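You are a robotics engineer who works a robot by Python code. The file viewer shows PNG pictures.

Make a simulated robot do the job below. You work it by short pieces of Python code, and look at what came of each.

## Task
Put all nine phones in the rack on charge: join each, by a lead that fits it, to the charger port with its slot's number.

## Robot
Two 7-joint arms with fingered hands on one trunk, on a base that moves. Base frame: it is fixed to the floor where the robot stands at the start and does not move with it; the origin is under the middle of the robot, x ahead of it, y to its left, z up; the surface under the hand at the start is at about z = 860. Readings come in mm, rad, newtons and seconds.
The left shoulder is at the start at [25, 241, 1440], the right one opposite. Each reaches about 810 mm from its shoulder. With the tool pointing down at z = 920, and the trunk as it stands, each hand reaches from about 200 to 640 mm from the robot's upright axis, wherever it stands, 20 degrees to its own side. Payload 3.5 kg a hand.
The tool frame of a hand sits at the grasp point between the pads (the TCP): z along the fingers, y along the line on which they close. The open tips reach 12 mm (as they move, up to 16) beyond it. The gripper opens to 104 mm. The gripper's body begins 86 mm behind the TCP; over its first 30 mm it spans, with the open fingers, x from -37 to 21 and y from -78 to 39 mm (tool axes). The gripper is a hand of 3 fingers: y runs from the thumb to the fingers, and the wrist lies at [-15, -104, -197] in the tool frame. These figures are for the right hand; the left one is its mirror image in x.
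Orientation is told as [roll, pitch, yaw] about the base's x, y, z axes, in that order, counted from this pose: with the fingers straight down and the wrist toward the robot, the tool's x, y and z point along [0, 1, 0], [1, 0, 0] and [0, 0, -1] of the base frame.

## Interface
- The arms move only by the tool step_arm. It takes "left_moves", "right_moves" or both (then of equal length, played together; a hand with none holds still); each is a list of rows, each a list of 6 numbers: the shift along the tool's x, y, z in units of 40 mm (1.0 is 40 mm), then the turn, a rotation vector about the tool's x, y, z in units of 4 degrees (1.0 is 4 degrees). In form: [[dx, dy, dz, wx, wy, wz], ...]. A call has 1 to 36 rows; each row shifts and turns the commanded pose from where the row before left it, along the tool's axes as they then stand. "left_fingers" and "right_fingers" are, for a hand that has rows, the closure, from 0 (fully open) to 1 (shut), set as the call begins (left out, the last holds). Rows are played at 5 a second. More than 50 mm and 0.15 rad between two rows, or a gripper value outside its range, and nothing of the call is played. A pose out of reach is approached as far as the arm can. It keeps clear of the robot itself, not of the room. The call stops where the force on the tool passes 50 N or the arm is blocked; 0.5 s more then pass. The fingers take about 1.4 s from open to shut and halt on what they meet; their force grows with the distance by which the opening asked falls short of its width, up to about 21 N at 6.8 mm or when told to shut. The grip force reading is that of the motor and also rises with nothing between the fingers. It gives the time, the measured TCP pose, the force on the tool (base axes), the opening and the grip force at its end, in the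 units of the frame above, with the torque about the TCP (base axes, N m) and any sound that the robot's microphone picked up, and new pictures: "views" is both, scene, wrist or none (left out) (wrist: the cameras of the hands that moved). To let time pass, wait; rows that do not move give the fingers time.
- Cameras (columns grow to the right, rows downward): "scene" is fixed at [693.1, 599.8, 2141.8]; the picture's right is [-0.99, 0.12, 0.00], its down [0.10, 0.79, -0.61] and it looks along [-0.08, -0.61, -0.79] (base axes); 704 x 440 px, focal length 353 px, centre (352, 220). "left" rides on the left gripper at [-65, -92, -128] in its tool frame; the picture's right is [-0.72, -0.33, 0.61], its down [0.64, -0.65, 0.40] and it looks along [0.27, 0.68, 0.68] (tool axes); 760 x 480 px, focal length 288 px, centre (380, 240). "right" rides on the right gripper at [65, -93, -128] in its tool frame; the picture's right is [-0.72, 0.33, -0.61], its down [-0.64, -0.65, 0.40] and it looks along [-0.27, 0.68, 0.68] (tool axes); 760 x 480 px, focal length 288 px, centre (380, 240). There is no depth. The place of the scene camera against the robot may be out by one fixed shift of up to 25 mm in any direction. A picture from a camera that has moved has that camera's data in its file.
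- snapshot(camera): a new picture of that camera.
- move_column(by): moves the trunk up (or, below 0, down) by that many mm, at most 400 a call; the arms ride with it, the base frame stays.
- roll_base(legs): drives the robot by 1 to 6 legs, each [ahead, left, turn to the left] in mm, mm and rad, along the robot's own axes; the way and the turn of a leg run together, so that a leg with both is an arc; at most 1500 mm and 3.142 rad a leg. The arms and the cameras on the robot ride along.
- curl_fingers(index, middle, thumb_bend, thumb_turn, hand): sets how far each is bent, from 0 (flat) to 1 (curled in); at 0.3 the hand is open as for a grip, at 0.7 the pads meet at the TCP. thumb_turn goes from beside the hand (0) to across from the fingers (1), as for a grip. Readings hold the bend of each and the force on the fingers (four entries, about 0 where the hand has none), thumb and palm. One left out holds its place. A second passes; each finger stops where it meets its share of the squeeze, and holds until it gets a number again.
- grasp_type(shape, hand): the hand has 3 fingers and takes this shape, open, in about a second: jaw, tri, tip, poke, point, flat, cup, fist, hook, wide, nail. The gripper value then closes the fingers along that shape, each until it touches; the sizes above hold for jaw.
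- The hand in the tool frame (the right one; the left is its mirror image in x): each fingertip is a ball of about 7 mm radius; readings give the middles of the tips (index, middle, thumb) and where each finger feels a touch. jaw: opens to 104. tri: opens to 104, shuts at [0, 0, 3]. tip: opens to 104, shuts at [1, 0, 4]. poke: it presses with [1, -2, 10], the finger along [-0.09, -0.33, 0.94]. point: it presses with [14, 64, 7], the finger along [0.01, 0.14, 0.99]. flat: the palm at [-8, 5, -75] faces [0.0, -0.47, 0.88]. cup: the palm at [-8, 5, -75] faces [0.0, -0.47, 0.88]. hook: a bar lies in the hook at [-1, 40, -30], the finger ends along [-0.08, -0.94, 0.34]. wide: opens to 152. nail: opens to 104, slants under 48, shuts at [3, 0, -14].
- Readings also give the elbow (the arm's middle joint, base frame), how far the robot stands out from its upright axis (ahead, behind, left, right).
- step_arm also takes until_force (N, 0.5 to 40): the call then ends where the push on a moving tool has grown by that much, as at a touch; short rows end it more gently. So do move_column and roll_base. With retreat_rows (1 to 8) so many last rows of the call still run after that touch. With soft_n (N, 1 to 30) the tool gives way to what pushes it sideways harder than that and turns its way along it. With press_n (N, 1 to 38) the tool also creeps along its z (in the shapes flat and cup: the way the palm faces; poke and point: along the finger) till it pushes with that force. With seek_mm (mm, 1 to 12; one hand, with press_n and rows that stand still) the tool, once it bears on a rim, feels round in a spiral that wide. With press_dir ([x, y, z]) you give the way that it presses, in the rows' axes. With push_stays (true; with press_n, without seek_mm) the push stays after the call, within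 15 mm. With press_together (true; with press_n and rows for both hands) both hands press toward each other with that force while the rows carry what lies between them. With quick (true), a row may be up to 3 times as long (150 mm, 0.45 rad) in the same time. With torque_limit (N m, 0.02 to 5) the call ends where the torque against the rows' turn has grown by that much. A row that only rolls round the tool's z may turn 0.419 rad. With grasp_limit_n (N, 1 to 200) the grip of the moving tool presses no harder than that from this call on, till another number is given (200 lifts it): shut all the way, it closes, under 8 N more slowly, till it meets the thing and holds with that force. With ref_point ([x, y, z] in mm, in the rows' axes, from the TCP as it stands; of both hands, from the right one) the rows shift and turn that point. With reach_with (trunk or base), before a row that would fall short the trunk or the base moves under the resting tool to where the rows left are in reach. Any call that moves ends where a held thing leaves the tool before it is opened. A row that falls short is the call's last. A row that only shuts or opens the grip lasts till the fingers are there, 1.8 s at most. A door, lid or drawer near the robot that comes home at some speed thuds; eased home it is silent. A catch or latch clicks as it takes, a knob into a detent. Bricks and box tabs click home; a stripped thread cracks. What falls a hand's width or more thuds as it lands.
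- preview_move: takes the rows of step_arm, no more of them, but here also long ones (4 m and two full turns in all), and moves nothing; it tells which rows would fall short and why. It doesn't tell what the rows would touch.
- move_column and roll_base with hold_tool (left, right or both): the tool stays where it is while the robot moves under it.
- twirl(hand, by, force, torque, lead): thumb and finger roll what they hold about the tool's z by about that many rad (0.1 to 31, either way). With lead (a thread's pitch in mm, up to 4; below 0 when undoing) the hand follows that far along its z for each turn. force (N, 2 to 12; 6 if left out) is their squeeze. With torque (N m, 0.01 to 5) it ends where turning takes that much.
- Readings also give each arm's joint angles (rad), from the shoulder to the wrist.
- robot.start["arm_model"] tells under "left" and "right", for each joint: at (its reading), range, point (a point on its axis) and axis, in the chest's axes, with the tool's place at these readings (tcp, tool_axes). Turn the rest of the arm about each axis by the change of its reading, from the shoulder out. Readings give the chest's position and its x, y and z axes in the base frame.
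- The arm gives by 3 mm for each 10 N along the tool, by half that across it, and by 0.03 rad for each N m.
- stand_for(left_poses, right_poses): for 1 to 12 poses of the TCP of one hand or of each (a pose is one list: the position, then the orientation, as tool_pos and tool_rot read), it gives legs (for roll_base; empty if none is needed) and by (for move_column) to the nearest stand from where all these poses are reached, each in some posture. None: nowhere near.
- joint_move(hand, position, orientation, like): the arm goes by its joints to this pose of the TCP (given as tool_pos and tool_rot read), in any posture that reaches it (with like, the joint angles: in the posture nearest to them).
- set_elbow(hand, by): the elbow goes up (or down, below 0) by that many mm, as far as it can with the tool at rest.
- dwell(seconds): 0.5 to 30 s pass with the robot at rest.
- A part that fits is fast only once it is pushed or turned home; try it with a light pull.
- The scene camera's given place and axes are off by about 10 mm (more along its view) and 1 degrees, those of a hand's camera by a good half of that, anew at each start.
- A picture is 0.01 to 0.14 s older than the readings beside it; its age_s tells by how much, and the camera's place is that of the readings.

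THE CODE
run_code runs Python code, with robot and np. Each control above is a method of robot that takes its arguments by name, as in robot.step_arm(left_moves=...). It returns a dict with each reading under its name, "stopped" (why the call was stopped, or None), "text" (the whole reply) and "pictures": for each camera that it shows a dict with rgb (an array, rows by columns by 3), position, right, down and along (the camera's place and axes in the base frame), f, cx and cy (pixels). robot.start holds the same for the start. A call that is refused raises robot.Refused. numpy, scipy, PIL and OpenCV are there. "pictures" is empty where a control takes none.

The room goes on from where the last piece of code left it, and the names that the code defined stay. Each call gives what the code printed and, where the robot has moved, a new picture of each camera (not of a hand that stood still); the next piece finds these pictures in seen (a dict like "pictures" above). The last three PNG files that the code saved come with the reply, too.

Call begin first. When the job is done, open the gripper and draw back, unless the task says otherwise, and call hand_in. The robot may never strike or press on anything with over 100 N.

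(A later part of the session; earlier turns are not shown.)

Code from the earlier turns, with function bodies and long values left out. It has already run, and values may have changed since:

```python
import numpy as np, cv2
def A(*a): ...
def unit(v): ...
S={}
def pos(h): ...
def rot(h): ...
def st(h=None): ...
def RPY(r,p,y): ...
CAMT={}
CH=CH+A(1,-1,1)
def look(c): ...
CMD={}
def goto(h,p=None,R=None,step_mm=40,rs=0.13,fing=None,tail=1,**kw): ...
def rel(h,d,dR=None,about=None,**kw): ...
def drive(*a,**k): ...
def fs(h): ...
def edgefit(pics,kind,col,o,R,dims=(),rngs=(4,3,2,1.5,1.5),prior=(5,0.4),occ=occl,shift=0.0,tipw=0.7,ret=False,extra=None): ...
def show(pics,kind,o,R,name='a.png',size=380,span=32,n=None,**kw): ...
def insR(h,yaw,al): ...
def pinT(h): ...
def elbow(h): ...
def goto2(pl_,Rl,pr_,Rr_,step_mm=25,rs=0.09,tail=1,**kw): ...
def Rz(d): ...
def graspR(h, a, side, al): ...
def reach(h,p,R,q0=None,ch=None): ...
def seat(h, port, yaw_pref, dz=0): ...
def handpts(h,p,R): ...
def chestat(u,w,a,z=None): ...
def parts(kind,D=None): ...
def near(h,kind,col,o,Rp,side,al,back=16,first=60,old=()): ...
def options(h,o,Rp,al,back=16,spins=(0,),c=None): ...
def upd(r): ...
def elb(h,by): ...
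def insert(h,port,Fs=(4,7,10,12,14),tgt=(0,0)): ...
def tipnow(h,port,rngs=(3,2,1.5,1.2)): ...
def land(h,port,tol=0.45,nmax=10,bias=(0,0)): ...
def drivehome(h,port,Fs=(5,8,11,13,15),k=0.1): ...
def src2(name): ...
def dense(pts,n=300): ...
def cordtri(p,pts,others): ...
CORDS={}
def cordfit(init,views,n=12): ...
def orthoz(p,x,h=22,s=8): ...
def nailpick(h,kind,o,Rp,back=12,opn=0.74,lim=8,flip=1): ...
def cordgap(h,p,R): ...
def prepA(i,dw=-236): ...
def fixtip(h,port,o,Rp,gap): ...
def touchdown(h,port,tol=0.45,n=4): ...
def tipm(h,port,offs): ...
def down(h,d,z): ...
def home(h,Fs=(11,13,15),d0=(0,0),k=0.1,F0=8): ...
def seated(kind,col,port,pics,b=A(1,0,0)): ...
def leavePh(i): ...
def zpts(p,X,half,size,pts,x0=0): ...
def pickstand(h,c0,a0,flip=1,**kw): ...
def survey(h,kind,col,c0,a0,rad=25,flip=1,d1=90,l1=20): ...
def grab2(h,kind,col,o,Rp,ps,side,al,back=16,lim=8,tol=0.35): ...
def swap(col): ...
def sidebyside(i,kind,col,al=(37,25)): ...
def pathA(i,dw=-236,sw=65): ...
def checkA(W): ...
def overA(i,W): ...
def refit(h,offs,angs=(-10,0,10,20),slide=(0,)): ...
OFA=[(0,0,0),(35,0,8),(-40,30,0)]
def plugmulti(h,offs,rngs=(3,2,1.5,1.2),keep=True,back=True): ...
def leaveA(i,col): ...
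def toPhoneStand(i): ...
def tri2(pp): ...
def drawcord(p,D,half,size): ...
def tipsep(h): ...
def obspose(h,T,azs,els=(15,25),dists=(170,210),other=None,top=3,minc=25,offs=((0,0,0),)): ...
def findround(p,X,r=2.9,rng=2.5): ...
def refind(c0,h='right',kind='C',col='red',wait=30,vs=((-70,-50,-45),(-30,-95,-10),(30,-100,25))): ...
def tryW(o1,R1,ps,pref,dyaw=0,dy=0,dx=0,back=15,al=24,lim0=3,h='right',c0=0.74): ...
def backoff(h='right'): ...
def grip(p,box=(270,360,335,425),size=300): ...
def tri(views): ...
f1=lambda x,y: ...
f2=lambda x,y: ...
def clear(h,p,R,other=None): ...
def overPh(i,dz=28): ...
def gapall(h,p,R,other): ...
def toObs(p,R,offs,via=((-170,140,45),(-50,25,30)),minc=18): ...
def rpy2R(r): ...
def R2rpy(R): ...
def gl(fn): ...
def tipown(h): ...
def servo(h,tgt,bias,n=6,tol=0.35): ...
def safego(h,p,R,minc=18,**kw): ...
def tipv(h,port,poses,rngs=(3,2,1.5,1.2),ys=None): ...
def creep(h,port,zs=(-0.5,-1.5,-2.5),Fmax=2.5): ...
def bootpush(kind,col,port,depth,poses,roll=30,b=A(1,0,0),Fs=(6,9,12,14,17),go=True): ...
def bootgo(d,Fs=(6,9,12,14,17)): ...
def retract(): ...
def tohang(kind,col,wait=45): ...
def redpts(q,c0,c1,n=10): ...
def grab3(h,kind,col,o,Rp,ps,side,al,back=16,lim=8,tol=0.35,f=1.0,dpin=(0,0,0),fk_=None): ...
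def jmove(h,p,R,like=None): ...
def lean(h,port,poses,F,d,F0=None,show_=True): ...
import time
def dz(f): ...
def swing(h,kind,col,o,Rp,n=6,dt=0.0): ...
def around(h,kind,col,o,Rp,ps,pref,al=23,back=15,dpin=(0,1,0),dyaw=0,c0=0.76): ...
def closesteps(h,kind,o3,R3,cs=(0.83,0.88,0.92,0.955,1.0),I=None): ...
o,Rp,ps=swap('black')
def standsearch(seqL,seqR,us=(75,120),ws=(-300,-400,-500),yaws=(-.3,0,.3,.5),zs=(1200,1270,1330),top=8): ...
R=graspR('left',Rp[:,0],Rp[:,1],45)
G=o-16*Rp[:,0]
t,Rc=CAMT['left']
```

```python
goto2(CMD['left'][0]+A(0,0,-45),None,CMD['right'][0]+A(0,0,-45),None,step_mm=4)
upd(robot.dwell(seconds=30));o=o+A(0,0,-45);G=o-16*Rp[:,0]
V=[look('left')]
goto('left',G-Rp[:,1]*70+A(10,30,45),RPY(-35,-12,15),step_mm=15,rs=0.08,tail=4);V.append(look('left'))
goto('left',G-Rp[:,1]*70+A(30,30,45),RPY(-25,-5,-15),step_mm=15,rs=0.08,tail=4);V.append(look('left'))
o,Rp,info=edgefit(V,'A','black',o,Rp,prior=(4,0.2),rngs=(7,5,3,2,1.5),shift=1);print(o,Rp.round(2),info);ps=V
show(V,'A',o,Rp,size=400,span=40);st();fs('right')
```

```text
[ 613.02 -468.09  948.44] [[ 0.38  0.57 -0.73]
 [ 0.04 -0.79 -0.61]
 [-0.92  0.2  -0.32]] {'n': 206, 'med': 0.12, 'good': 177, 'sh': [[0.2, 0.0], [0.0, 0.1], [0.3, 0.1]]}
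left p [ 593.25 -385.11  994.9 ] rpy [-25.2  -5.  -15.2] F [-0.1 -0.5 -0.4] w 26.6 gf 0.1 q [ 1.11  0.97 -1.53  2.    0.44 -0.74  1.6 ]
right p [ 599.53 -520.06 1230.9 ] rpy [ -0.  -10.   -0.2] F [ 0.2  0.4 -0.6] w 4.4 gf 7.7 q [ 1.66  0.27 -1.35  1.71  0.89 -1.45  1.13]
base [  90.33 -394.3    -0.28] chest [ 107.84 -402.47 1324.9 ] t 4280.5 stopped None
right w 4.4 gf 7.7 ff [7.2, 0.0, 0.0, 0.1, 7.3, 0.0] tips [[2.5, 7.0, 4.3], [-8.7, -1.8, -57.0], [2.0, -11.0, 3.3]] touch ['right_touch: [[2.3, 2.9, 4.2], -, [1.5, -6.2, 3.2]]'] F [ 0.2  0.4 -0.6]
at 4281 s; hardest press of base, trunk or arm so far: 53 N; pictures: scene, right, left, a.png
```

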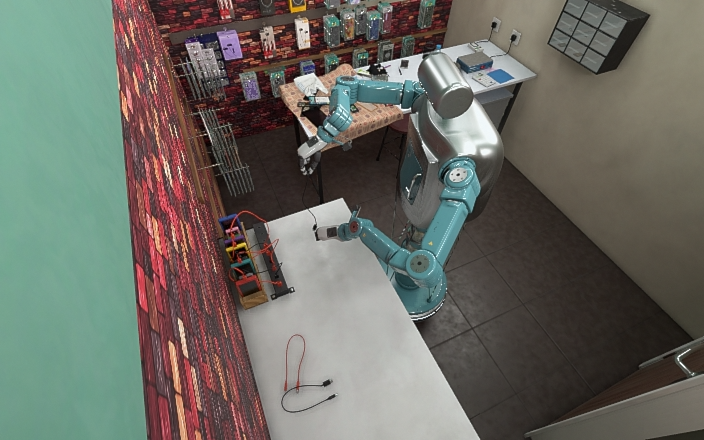

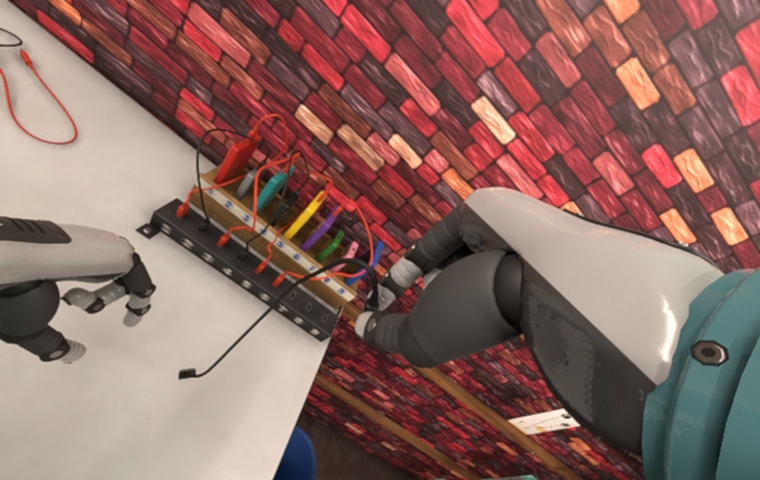

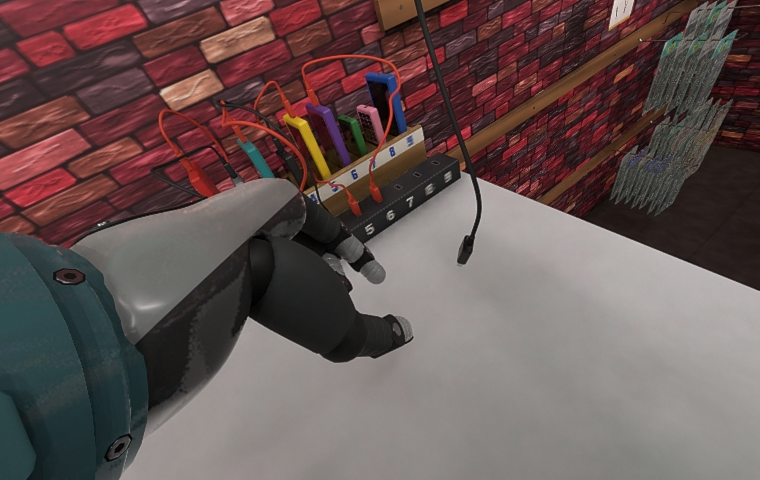

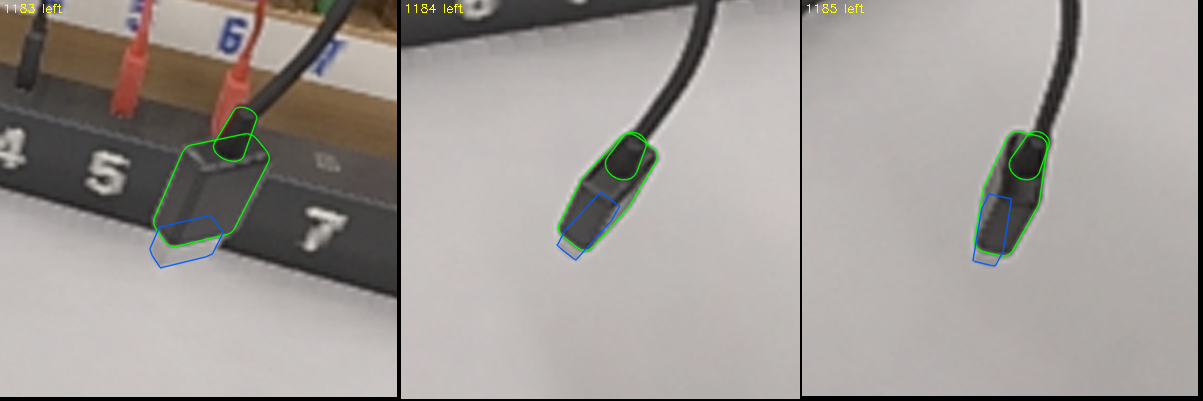

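```python
R=graspR('left',Rp[:,0],Rp[:,1],45);G=o-16*Rp[:,0]
goto('left',G-Rp[:,1]*75+A(0,0,10),R,step_mm=15,rs=0.08);st();print(elbow('left'))
if S['left_joint angles'][5]<-0.2 and elbow('left')[2]>1000:
    ok=grab3('left','A','black',o,Rp,ps[1:],Rp[:,1],45,lim=11,tol=0.6,f=1.0);print(ok,tipsep('left'),tipsep('right'))
```

```text
left p [ 563.86 -409.2   958.7 ] rpy [-57.2 -18.6  39.6] F [-0.7 -0.1  0.3] w 26.6 gf 0.0 q [ 0.43  0.53 -1.33  1.86 -0.87 -1.46  2.63]
right p [ 599.51 -520.16 1230.9 ] rpy [ -0.  -10.   -0.2] F [ 0.1  0.7 -1.1] w 4.0 gf 7.1 q [ 1.66  0.27 -1.35  1.72  0.89 -1.45  1.14]
base [  90.33 -394.3    -0.28] chest [ 108.06 -403.48 1326.9 ] t 4283.6 stopped None
[ 332.29  -84.37 1072.1 ]
views {'n': 295, 'med': 0.11, 'good': 278, 'sh': [[0.0, 0.0], [0.2, -0.0], [0.1, 0.1], [0.1, 0.1]]}
off [-7.16 -0.13  7.01] moved [0.  0.  0.1] {'n': 60, 'med': 0.09, 'good': 56}
off [-0.41 -0.07 -0.52] moved [ 0.1 -0.2  0.2] {'n': 37, 'med': 0.08, 'good': 34}
left w 3.5 gf 2.9 ff [3.3, 0.1, 0.1, 0.0, 3.4, 0.0] tips [[-0.7, 8.5, 4.2], [9.2, -3.6, -52.5], [0.3, -10.7, 3.0]] touch ['left_touch: [[-0.8, 2.5, 3.7], -, [-0.5, -5.1, 2.9]]'] F [ 0.5  1.  -0.1]
left w 1.7 gf 11.3 ff [10.0, 0.0, 0.1, 0.0, 10.0, 0.1] tips [[-3.6, 6.4, 3.2], [9.7, -1.5, -57.8], [0.1, -10.0, 2.9]] touch ['left_touch: [[-2.5, 3.5, 4.2], -, [-1.3, -5.3, 2.7]]'] F [ 0.6 -0.1  0.6]
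True 16.81487436765437 18.7725863961256
at 4292 s; hardest press of base, trunk or arm so far: 53 N; pictures: scene, left, a.png
```

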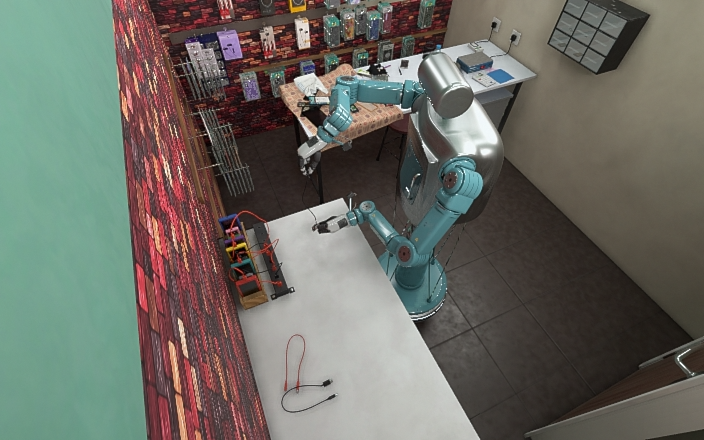

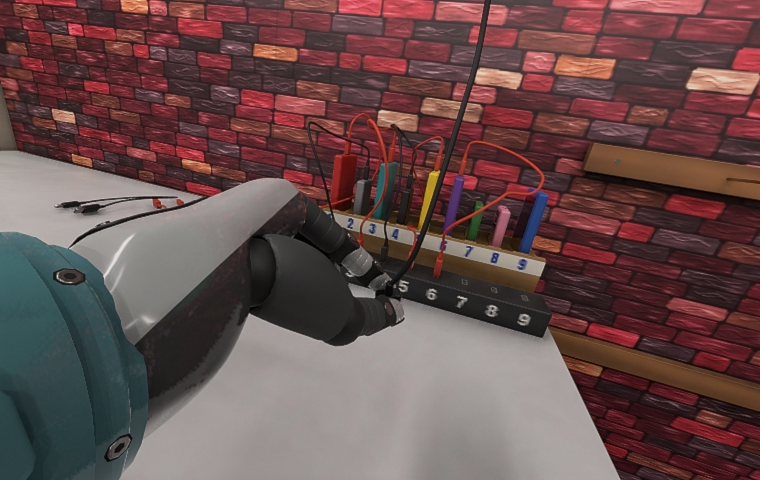

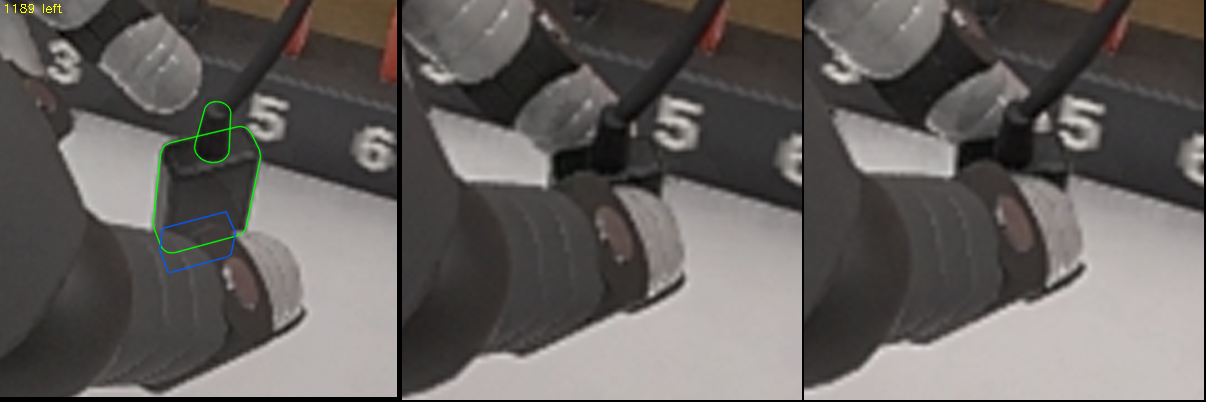

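```python
goto('left',CMD['left'][0]+A(0,0,25),step_mm=10,tail=0)
M=sidebyside(6,'B','black',al=(45,23));print(tipsep('left'),tipsep('right'));st()
```

```text
[ 383. -110. 1158.] [ 428. -970. 1173.]
left o [11.06 -1.32 15.31] al 45.7 tilt_y -2.0 b [-0.7  -0.06  0.71] pinch in plug [-16.16   0.03   0.75] {'n': 263, 'med': 0.18, 'good': 196, 'sh': [[-0.3, -0.4], [-0.3, -0.5], [0.1, 0.4], [0.2, 0.1]]}
right o [-2.78 -2.07 17.36] al 28.4 tilt_y -3.8 b [-0.01  1.    0.07] pinch in plug [-13.32  -0.37   3.47] {'n': 263, 'med': 0.21, 'good': 212, 'sh': [[0.1, 0.5], [-0.2, -0.1], [0.2, 0.0], [0.2, -0.2]]}
left w 2.9 gf 10.7 ff [10.7, 0.0, 0.0, 0.0, 10.7, 0.0] tips [[-2.4, 6.6, 4.4], [8.8, -1.9, -58.9], [-1.2, -9.3, 2.9]] touch ['left_touch: [[-1.9, 2.9, 4.4], -, [-1.6, -5.6, 2.9]]'] F [-0.7  0.9  0.2]
right w 4.4 gf 7.7 ff [6.7, 0.0, 0.0, 0.0, 6.7, 0.0] tips [[1.1, 8.0, 4.4], [-8.7, -1.8, -57.0], [1.3, -11.6, 2.2]] touch ['right_touch: [[0.3, 4.3, 3.8], -, [0.4, -5.4, 3.1]]'] F [0.1 0.2 0.1]
16.015617378046965 19.724096937502615
left p [ 661.04 -489.89 1053.  ] rpy [-39.9   0.   -0.2] F [-0.7  0.9  0.2] w 2.9 gf 10.7 q [ 1.52  0.84 -1.44  1.93  1.05 -0.79  1.49]
right p [ 660.15 -629.41  987.  ] rpy [24.9 -0.2 -0.1] F [0.1 0.2 0.1] w 4.4 gf 7.7 q [ 1.32  0.66 -1.3   1.88  0.81 -1.09  1.4 ]
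base [ 122.34 -564.76    0.  ] chest [ 160.99 -565.18 1218.5 ] t 4316.3 stopped None
at 4316 s; hardest press of base, trunk or arm so far: 53 N; pictures: scene, right, left, a.png
```

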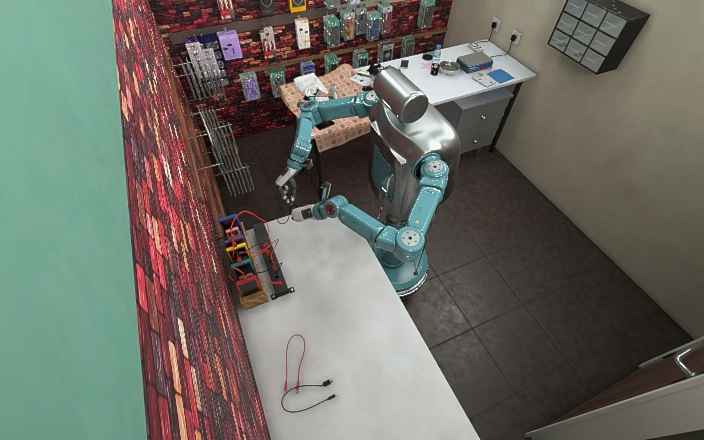

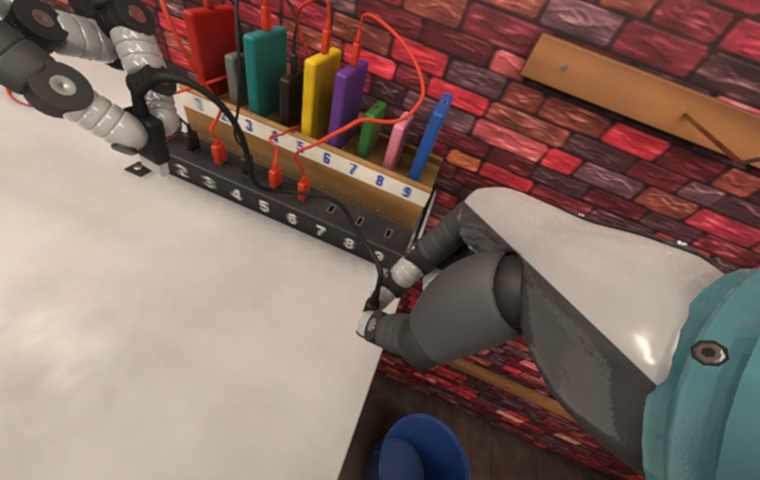

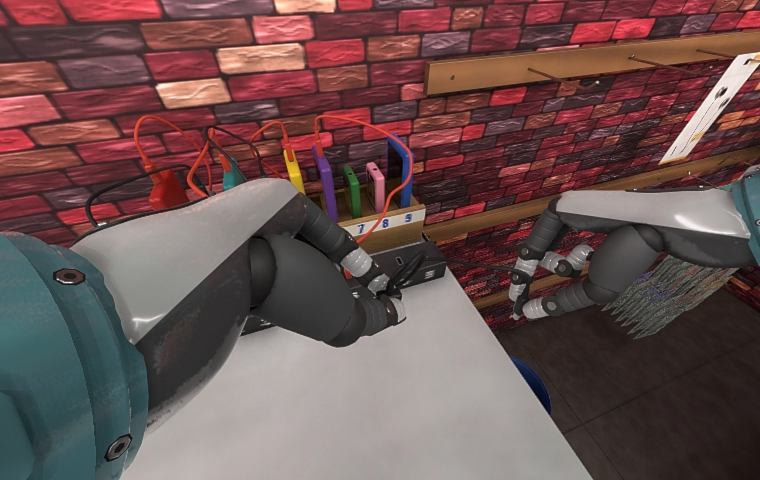

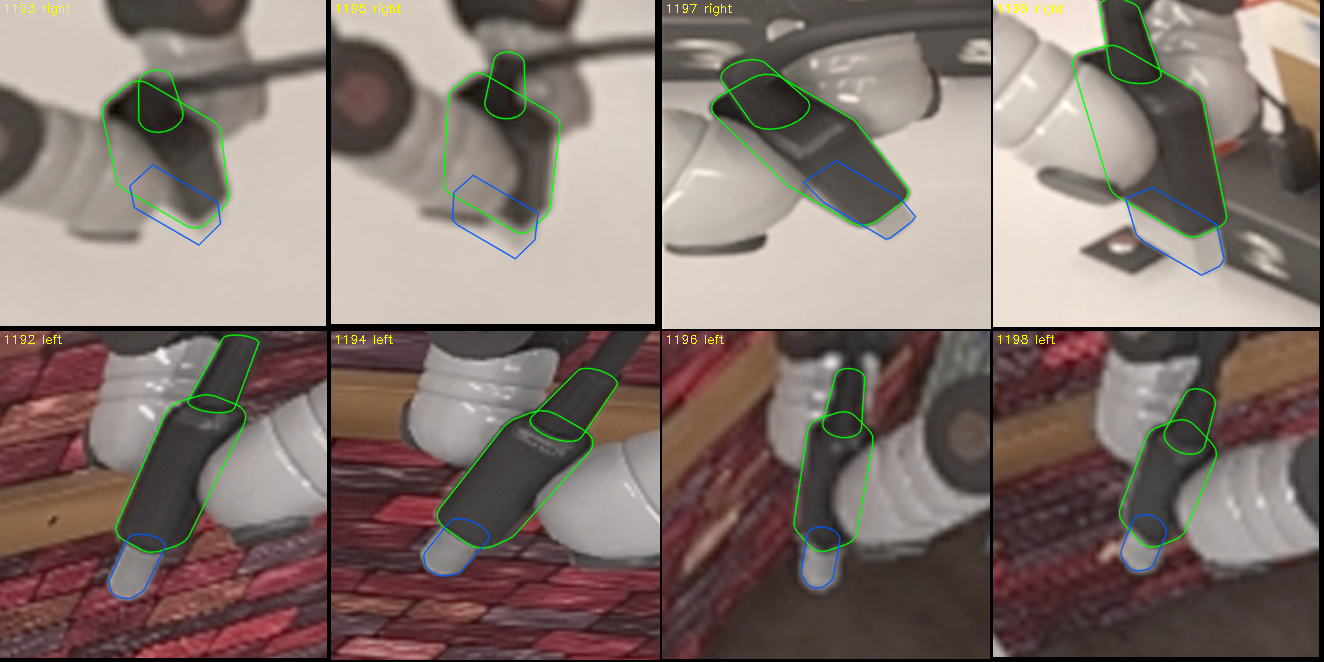

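```python
i=6
goto2((635,-500,1010),insR('left',0,45),(650,-660,1040),insR('right',0,25),step_mm=12,rs=0.07)
drive(141,CH[i][1]-215,-0.05,hold_tool='both');st();print(elbow('left'),elbow('right'))
W=pathA(i);checkA(W);print([ (np.round(w_[0]),np.round(w_[2])) for w_ in W]);print(OFA);print(CORDS[6].round())
```

```text
left p [ 635.43 -500.08 1009.4 ] rpy [-45.1   0.1  -0.1] F [-0.2 -1.2  0.3] w 2.9 gf 11.4 q [ 1.39  1.44 -1.52  1.98  1.75 -0.42  0.66]
right p [ 650.64 -659.96 1039.6 ] rpy [24.8 -0.1 -0.1] F [0.3 1.1 0.4] w 5.4 gf 7.6 q [ 1.47  0.15 -1.35  1.68  0.77 -1.31  1.59]
base [ 136.84 -743.72   -0.05] chest [ 178.32 -748.72 1220.6 ] t 4323.1 stopped None
[ 288.75 -219.69 1203.5 ] [  479.06 -1023.32  1163.5 ]
L 0.0 0.36 [ 401. -283. 1152.] {2: 223, 3: 138, 1: 278, 4: 157, 5: 177, 6: 78} R 0.0 0.48 [  423. -1158.  1134.] clear 136 dist 202
L 0.0 0.32 [ 460. -370. 1118.] {2: 221, 3: 136, 1: 269, 4: 144, 5: 147, 6: 43} R 0.0 0.59 [  392. -1165.  1083.] clear 136 dist 226
L 0.0 0.13 [ 491. -489. 1104.] {2: 219, 3: 141, 1: 251, 4: 129, 5: 115, 6: 22} R 0.0 0.79 [  383. -1141.  1046.] clear 82 dist 236
L 0.0 0.24 [ 483. -442. 1104.] {2: 153, 3: 76, 1: 184, 4: 63, 5: 50, 6: -4} R 0.0 0.81 [  405. -1095.  1037.] clear 85 dist 246
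[(array([ 690., -599., 1020.]), array([ 670., -800., 1010.])), (array([ 740., -604., 1000.]), array([ 705., -825.,  970.])), (array([ 798., -598.,  969.]), array([ 735., -825.,  950.])), (array([ 813., -533.,  961.]), array([ 745., -770.,  950.]))]
[(0, 0, 0), (35, 0, 8), (-40, 30, 0)]
[[ 817. -496.  930.]
 [ 796. -490.  946.]
 [ 791. -495.  969.]
 [ 788. -515.  985.]
 [ 788. -534. 1004.]
 [ 800. -551. 1020.]
 [ 813. -573. 1027.]
 [ 834. -586. 1032.]
 [ 856. -586. 1044.]
 [ 874. -572. 1056.]
 [ 890. -555. 1067.]
 [ 903. -533. 1070.]
 [ 913. -511. 1076.]
 [ 921. -496. 1056.]]
at 4323 s; hardest press of base, trunk or arm so far: 53 N; pictures: scene, right, left
```

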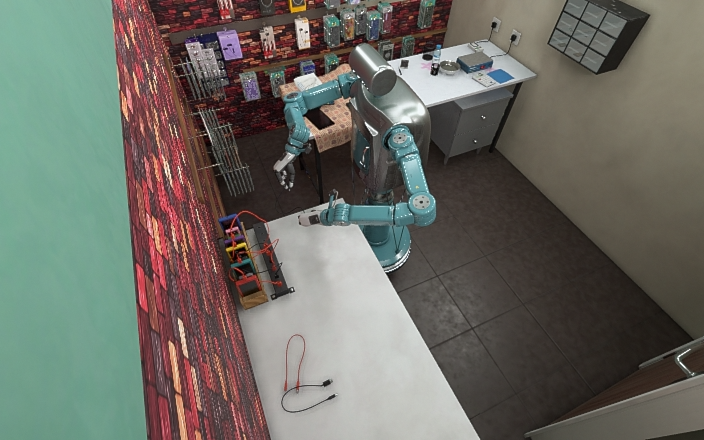

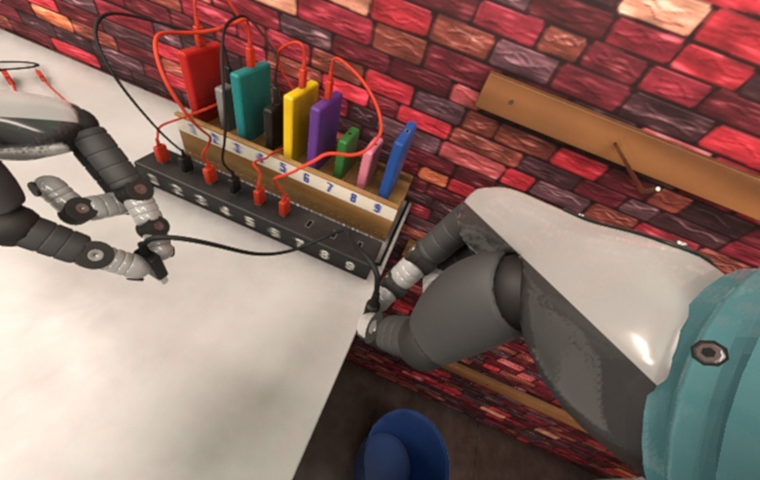

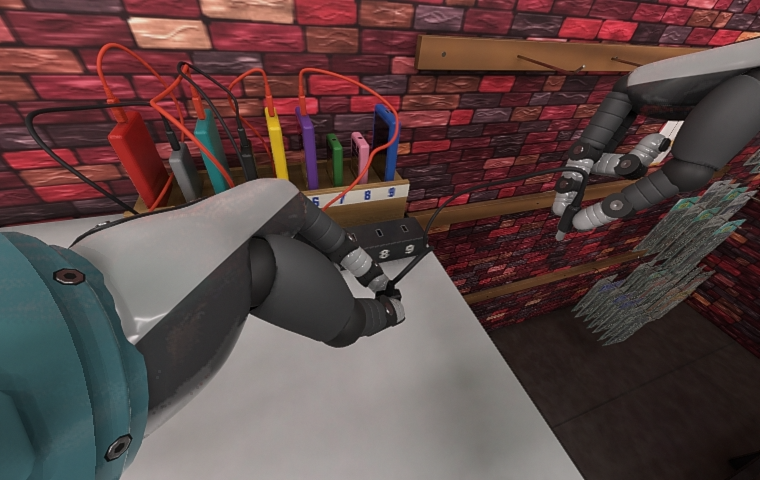

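```python
def pathA2(i,dw=-236,dz=22):
    w=CH[i][1];p,R=seat('left',CH[i],90,dz);po,Ro=A(745,w+dw,950),RPY(10,-50,10)
    return [((680,w-45,1005),insR('left',30,44),(665,w+dw-15,1010),RPY(20,-20,5)),((725,w-45,965),insR('left',65,46),(700,w+dw-35,970),RPY(15,-38,8)),(p+A(-50,-22,4),R,po+A(-15,-18,0),Ro),(p,R,po,Ro)]
W=pathA2(i);checkA(W)
for dz_ in(22,10,0):
    p,R=seat('left',CH[i],90,dz_);X,r=handpts('left',p,R);D=np.linalg.norm(X[:,None]-dense(CORDS[6],80)[None],axis=2)-r[:,None]-2;k=np.unravel_index(D.argmin(),D.shape);print(dz_,D.min().round(),X[k[0]].round(),r[k[0]],dense(CORDS[6],80)[k[1]].round(),np.degrees(R2rpy(R)).round())
```

```text
L 0.0 0.32 [ 371. -263. 1144.] {2: 204, 3: 123, 1: 259, 4: 147, 5: 162, 6: 77} R 0.0 0.48 [  430. -1147.  1132.] clear 143 dist 207
L 0.0 0.35 [ 433. -352. 1085.] {2: 200, 3: 124, 1: 245, 4: 130, 5: 123, 6: 51} R 0.0 0.59 [  402. -1152.  1082.] clear 116 dist 227
L 0.0 0.08 [ 466. -439. 1070.] {2: 180, 3: 114, 1: 217, 4: 106, 5: 82, 6: 35} R 0.0 0.81 [  400. -1117.  1046.] clear 72 dist 235
L 0.0 0.27 [ 475. -450. 1083.] {2: 149, 3: 80, 1: 181, 4: 68, 5: 43, 6: -4} R 0.0 0.81 [  410. -1096.  1046.] clear 76 dist 246
22 -4.0 [ 766. -513.  984.] 24.0 [ 788. -515.  985.] [-46.  -2.  93.]
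10 -1.0 [ 796. -502.  947.] 11.0 [ 797. -490.  945.] [-46.  -2.  93.]
0 -1.0 [ 796. -502.  937.] 11.0 [ 801. -491.  938.] [-46.  -2.  93.]
at 4323 s; hardest press of base, trunk or arm so far: 53 N; pictures: none, as the robot has not moved
```

```python
o,Rp=overA(i,W);print(tipsep('left'),tipsep('right'))
```

```text
[-0.35 -1.5  22.57] {'n': 80, 'med': 0.13, 'good': 57, 'dpin': [-0.2, 0.2, 0.1], 'da': [-0.9, 3.1, 2.1], 'nloc': (39, 335)} [ 480. -451. 1096.] [  412. -1096.  1048.]
left w 2.9 gf 11.2 ff [10.8, 0.0, 0.0, 0.1, 10.9, 0.1] tips [[-2.4, 6.6, 4.4], [8.8, -1.9, -58.9], [-1.2, -9.3, 2.9]] touch ['left_touch: [[-1.5, 2.1, 4.0], -, [-0.7, -5.5, 2.7]]'] F [ 0.2  0.5 -1. ]
right w 5.4 gf 7.1 ff [6.6, 0.0, 0.0, 0.0, 6.7, 0.0] tips [[1.4, 6.2, 3.8], [-8.7, -1.8, -57.0], [0.0, -11.3, 2.4]] touch ['right_touch: [[1.2, 2.5, 4.2], -, [0.6, -5.7, 2.8]]'] F [0.9 0.2 0.2]
16.015617378046965 17.611643875572774
at 4333 s; hardest press of base, trunk or arm so far: 53 N; pictures: scene, right, left, a.png
```

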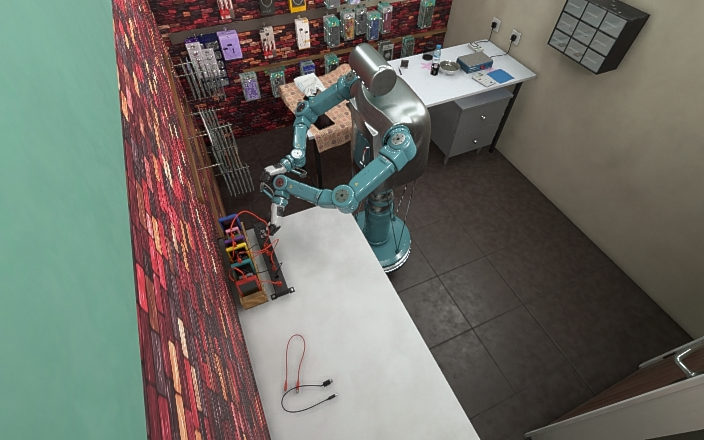

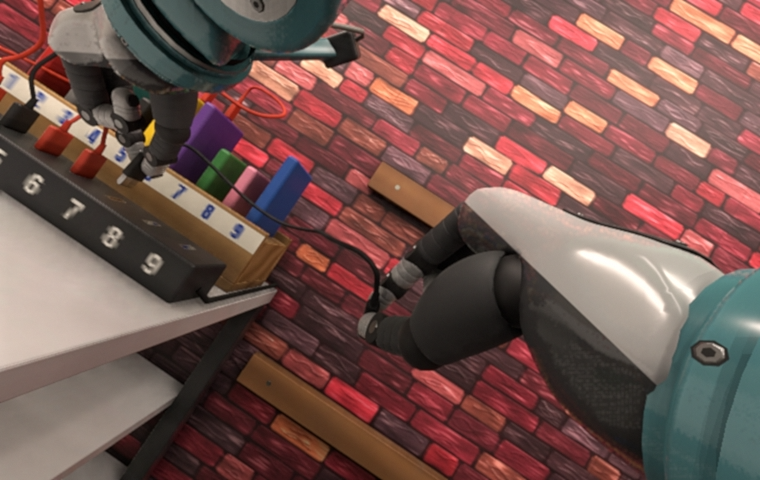

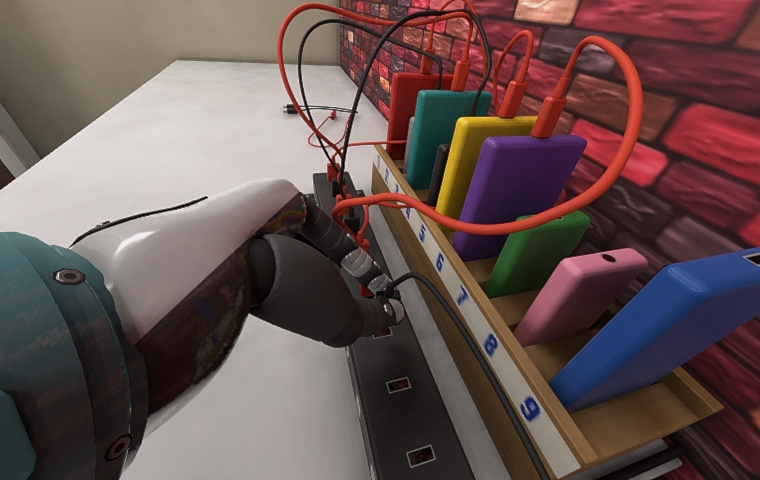

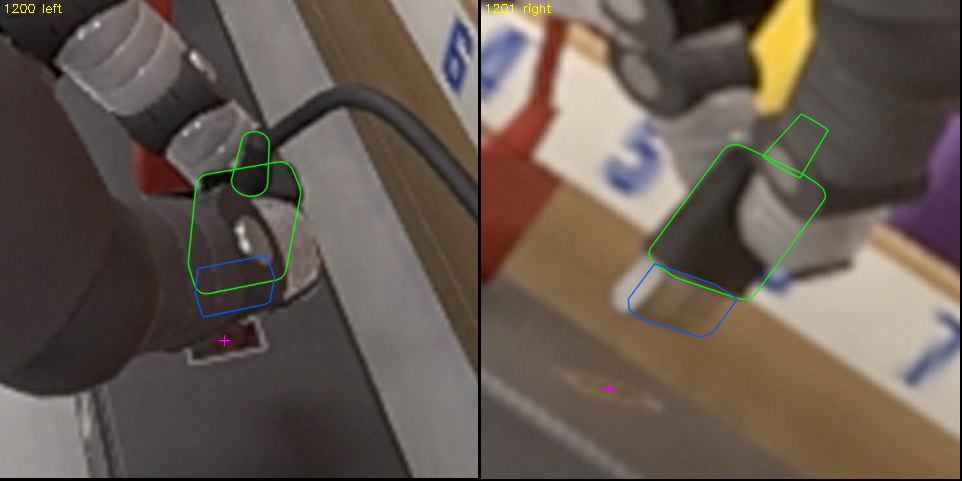

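```python
rel('right',(0,12,0),step_mm=6);rel('left',(0,0,-6),step_mm=3,tail=2)
o,Rp,V=refit('left',OFA,angs=(-10,0,10,20));print('tip',o+8.5*Rp[:,0]-CH[i],Rp[:,0],Rp[:,1])
show(V,'A',o,Rp,size=380,span=32,pts=[CH[i]])
```

```text
left al 48.6 tilt_y 2.9 pinch in plug [-17.1   -0.22   1.67] {'n': 216, 'med': 0.16, 'good': 188} [(188, 10), (186, 0), (185, 20), (182, -10)]
tip [-1.15  1.64  8.05] [-0.06  0.08 -0.99] [ 1.   -0.05 -0.06]
at 4339 s; hardest press of base, trunk or arm so far: 53 N; pictures: scene, right, left, a.png
```

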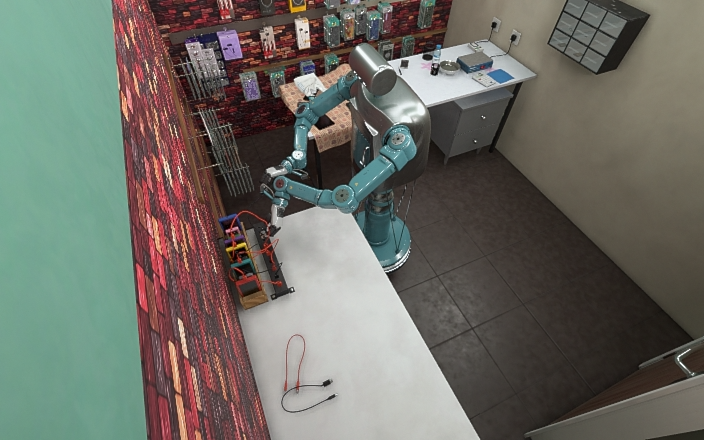

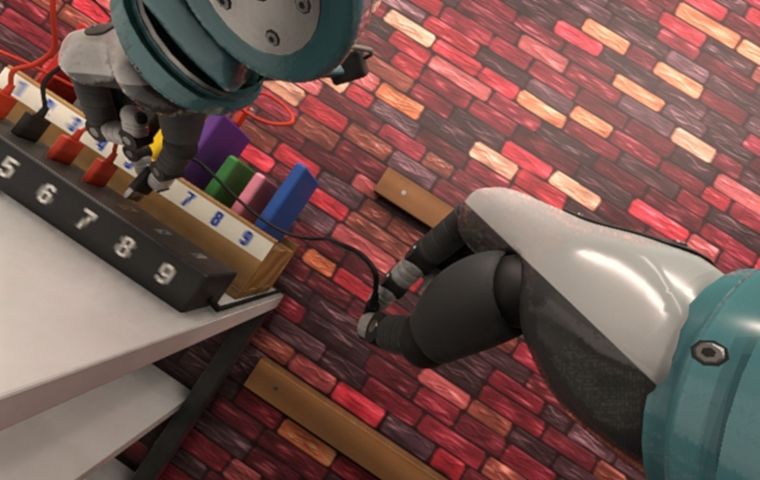

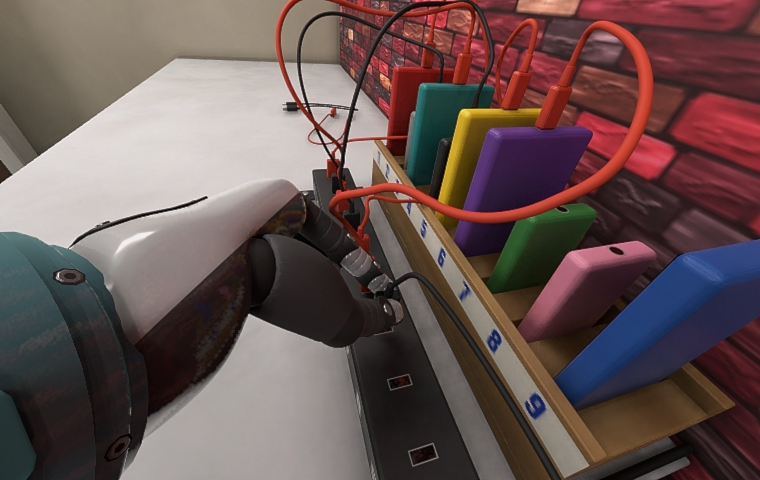

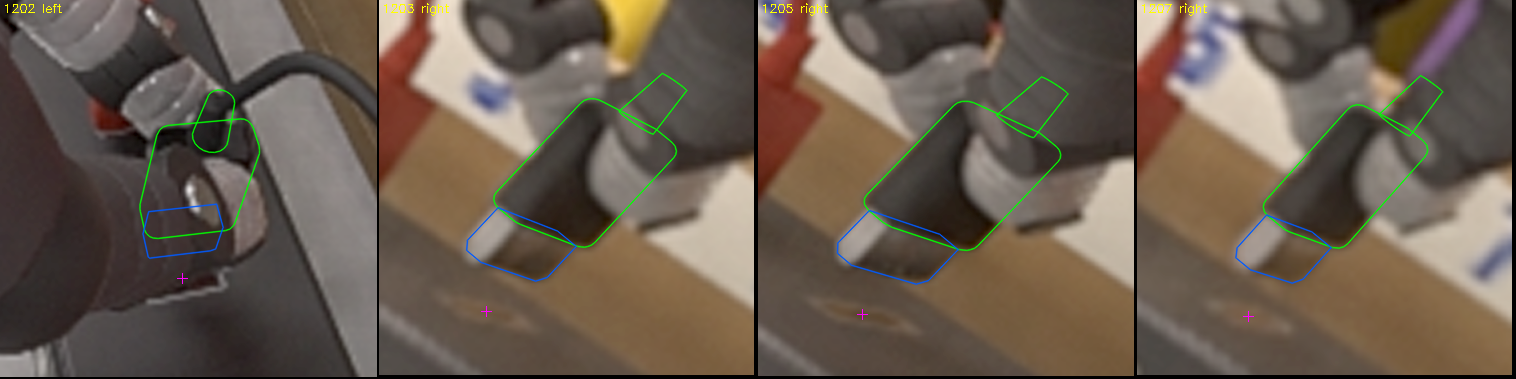

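```python
fixtip('left',CH[i],o,Rp,4)
e,o,Rp,V=tipm('left',CH[i],OFA)
fixtip('left',CH[i],o,Rp,2.5)
e,o,Rp,V=tipm('left',CH[i],OFA)
show(V,'A',o,Rp,size=380,span=32,pts=[CH[i]]);fs('left');fs('right')
```

```text
vt scatter [[-0.2, -0.1, 0.2], [0.1, 0.0, -0.2], [0.1, 0.1, -0.0]] own nloc 25 vt-pos [ 0.3  0.6 -0.2]
tip [-0.15 -1.26  3.49] axis [0.01 0.01] b [ 1. -0.] good 189 / 208 dpin [0.6, -0.7, -0.9] F [0.8 0.1 0.3]
  vt scatter [[-0.0, -0.1, -0.2], [0.0, -0.0, 0.1], [0.0, 0.1, 0.0]] own nloc 23 vt-pos [-0.4  0.5 -0.6]
tip [-0.31 -0.68  2.12] axis [-0.01 -0.01] b [1. 0.] good 182 / 206 dpin [-0.1, -0.0, -0.2] F [-0.7  0.2 -0.5]
left w 2.9 gf 10.6 ff [10.8, 0.0, 0.0, 0.1, 10.8, 0.0] tips [[-2.4, 6.6, 4.4], [8.8, -1.9, -58.9], [0.3, -10.2, 3.2]] touch ['left_touch: [[-0.6, 2.8, 3.6], -, [-0.2, -4.8, 3.1]]'] F [-0.7  0.2 -0.5]
right w 3.5 gf 7.5 ff [6.6, 0.0, 0.0, 0.0, 6.6, 0.1] tips [[0.8, 8.7, 4.1], [-8.7, -1.8, -57.0], [0.3, -11.4, 3.6]] touch ['right_touch: [[0.9, 3.7, 4.4], -, [0.3, -4.3, 3.1]]'] F [1.3 0.1 0.2]
at 4351 s; hardest press of base, trunk or arm so far: 53 N; pictures: scene, left, a.png
```

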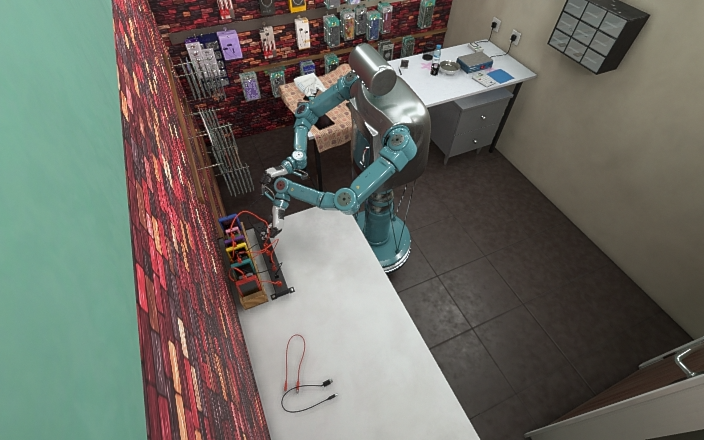

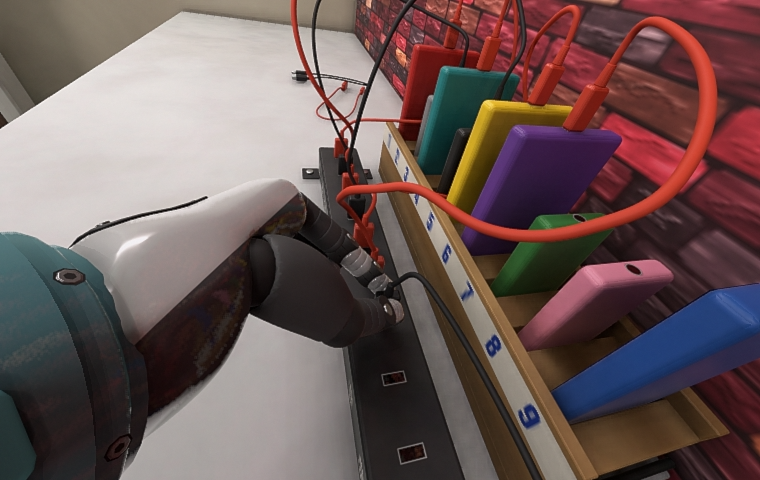

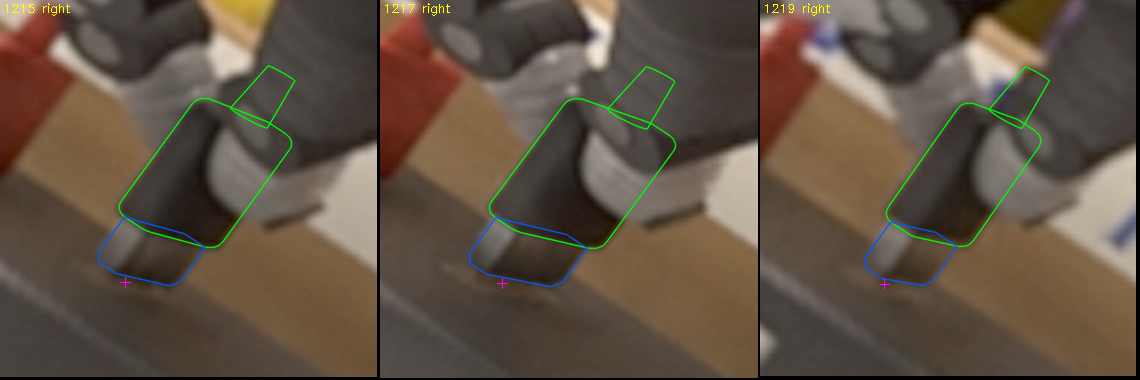

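```python
down('left',(-e[0],-e[1]),e[2])
e,o,Rp,V=tipm('left',CH[i],OFA[:2]);show(V,'A',o,Rp,size=380,span=32,pts=[CH[i]]);fs('left')
```

```text
vt scatter [[-0.0, -0.1, 0.0], [0.0, 0.1, -0.0]] own nloc 20 vt-pos [ 0.7 -1.1  0.1]
tip [ 0.39 -0.2  -0.96] axis [-0.01 -0.03] b [1.   0.01] good 122 / 130 dpin [-0.5, -0.2, -0.1] F [-0.8 -0.2  3.5]
left w 3.2 gf 10.7 ff [10.7, 0.0, 0.0, 0.1, 11.6, 0.0] tips [[-2.4, 6.6, 4.4], [8.8, -1.9, -58.9], [0.3, -10.2, 3.2]] touch ['left_touch: [[-1.4, 2.6, 3.4], -, [-1.4, -4.9, 3.5]]'] F [-0.8 -0.2  3.5]
at 4358 s; hardest press of base, trunk or arm so far: 53 N; pictures: scene, left, a.png
```

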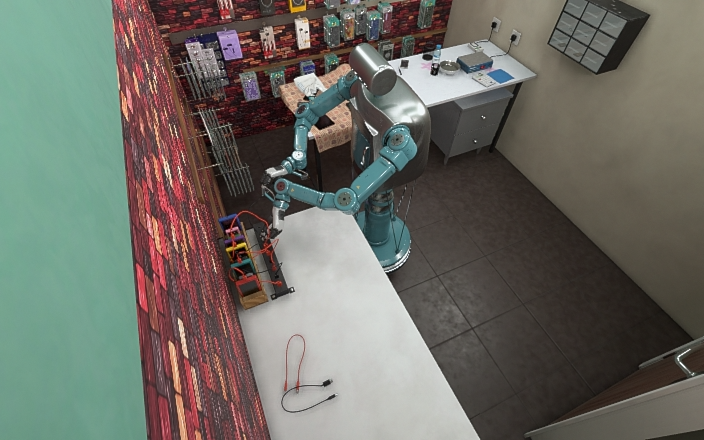

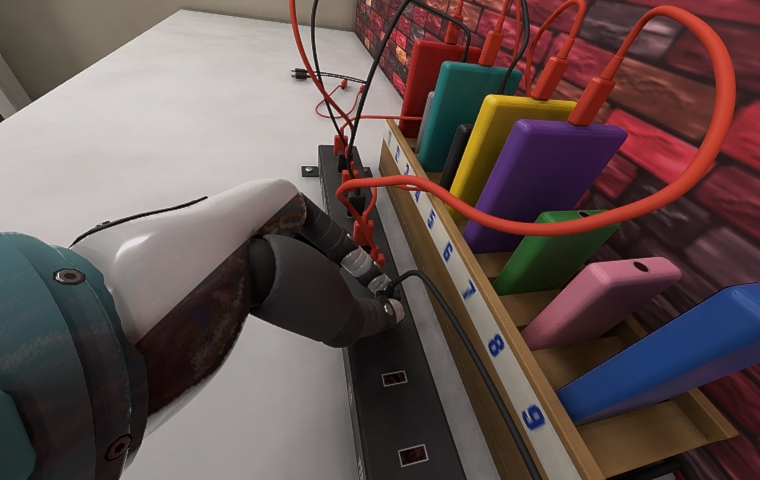

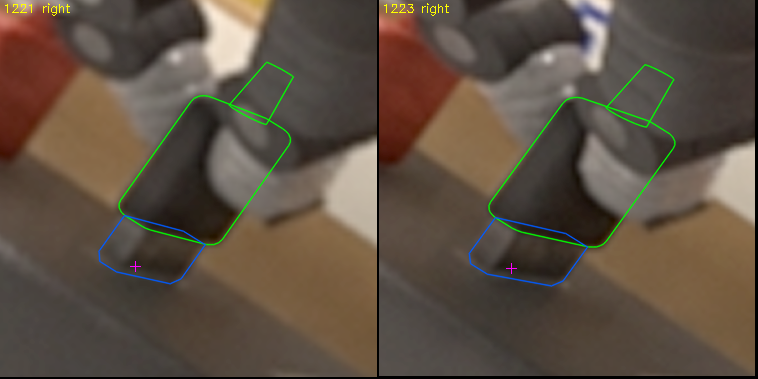

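```python
r=home('left',Fs=(5,7),F0=2.5,d0=(Rp[0,0]*18,Rp[1,0]*18))
e,o,Rp,V=tipm('left',CH[i],OFA[:2]);show(V,'A',o,Rp,size=380,span=32,pts=[CH[i]]);fs('left');print(r)
```

```text
push 5 F [-0.5  0.1  5. ] pos [ 814.1 -532.6  922.2] None
push 7 F [ 0.5 -0.7  6.3] pos [ 813.1 -533.2  920.8] None
  vt scatter [[0.1, -0.0, 0.1], [-0.1, 0.0, -0.1]] own nloc 20 vt-pos [ 0.6  0.1 -0.3]
tip [-0.2  -0.43 -3.07] axis [-0.02 -0.02] b [1.   0.03] good 111 / 115 dpin [-0.2, 0.2, -0.1] F [-0.1 -0.8  6.6]
left w 3.2 gf 11.2 ff [11.6, 0.0, 0.1, 0.0, 11.8, 0.1] tips [[-2.4, 6.6, 4.4], [8.8, -1.9, -58.9], [0.3, -10.2, 3.2]] touch ['left_touch: [[-2.0, 2.3, 3.4], -, [-1.3, -5.0, 2.6]]'] F [-0.1 -0.8  6.6]
False
at 4363 s; hardest press of base, trunk or arm so far: 53 N; pictures: scene, a.png
```

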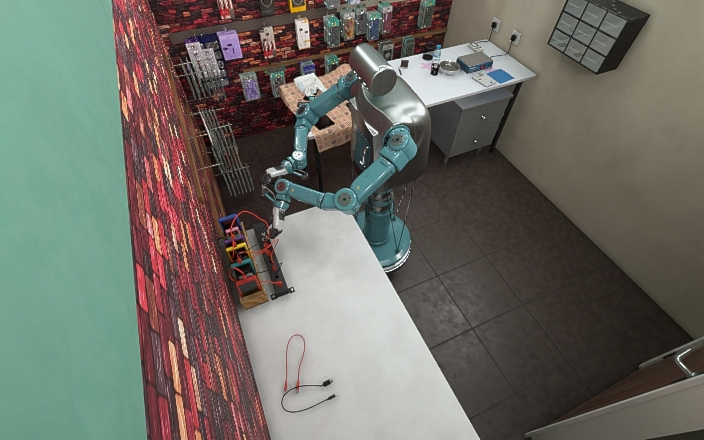

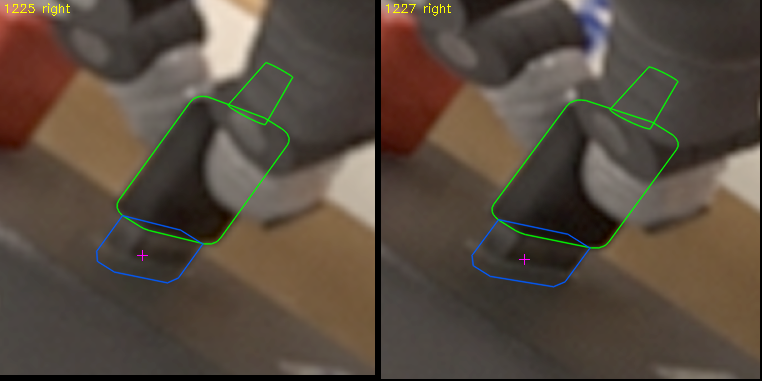

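```python
r=home('left',Fs=(10,12,14,16),F0=7,d0=(Rp[0,0]*18,Rp[1,0]*18))
e,o,Rp,V=tipm('left',CH[i],OFA[:2]);show(V,'A',o,Rp,size=380,span=32,pts=[CH[i]]);fs('left');print(r)
```

```text
push 10 F [-0.5  0.6  9.7] pos [ 812.6 -532.9  918.3] None
SOUND ['heard: snap']
push 12 F [-0.  -0.4  9.3] pos [ 812.2 -532.9  914.9] None
  vt scatter [[0.0, 0.1, 0.1], [-0.0, -0.1, -0.1]] own nloc 14 vt-pos [ 0.2 -0.1 -0.5]
tip [ 0.71  0.21 -8.41] axis [0.05 0.  ] b [1.   0.03] good 70 / 80 dpin [-0.8, 0.1, -0.2] F [0.3 0.7 9.2]
left w 3.4 gf 10.9 ff [12.3, 0.0, 0.0, 0.0, 11.8, 0.0] tips [[-2.4, 6.6, 4.4], [8.8, -1.9, -58.9], [0.3, -10.2, 3.2]] touch ['left_touch: [[-1.4, 2.1, 3.8], -, [-0.9, -4.9, 2.6]]'] F [0.3 0.7 9.2]
True
at 4370 s; hardest press of base, trunk or arm so far: 53 N; pictures: scene, left, a.png
```

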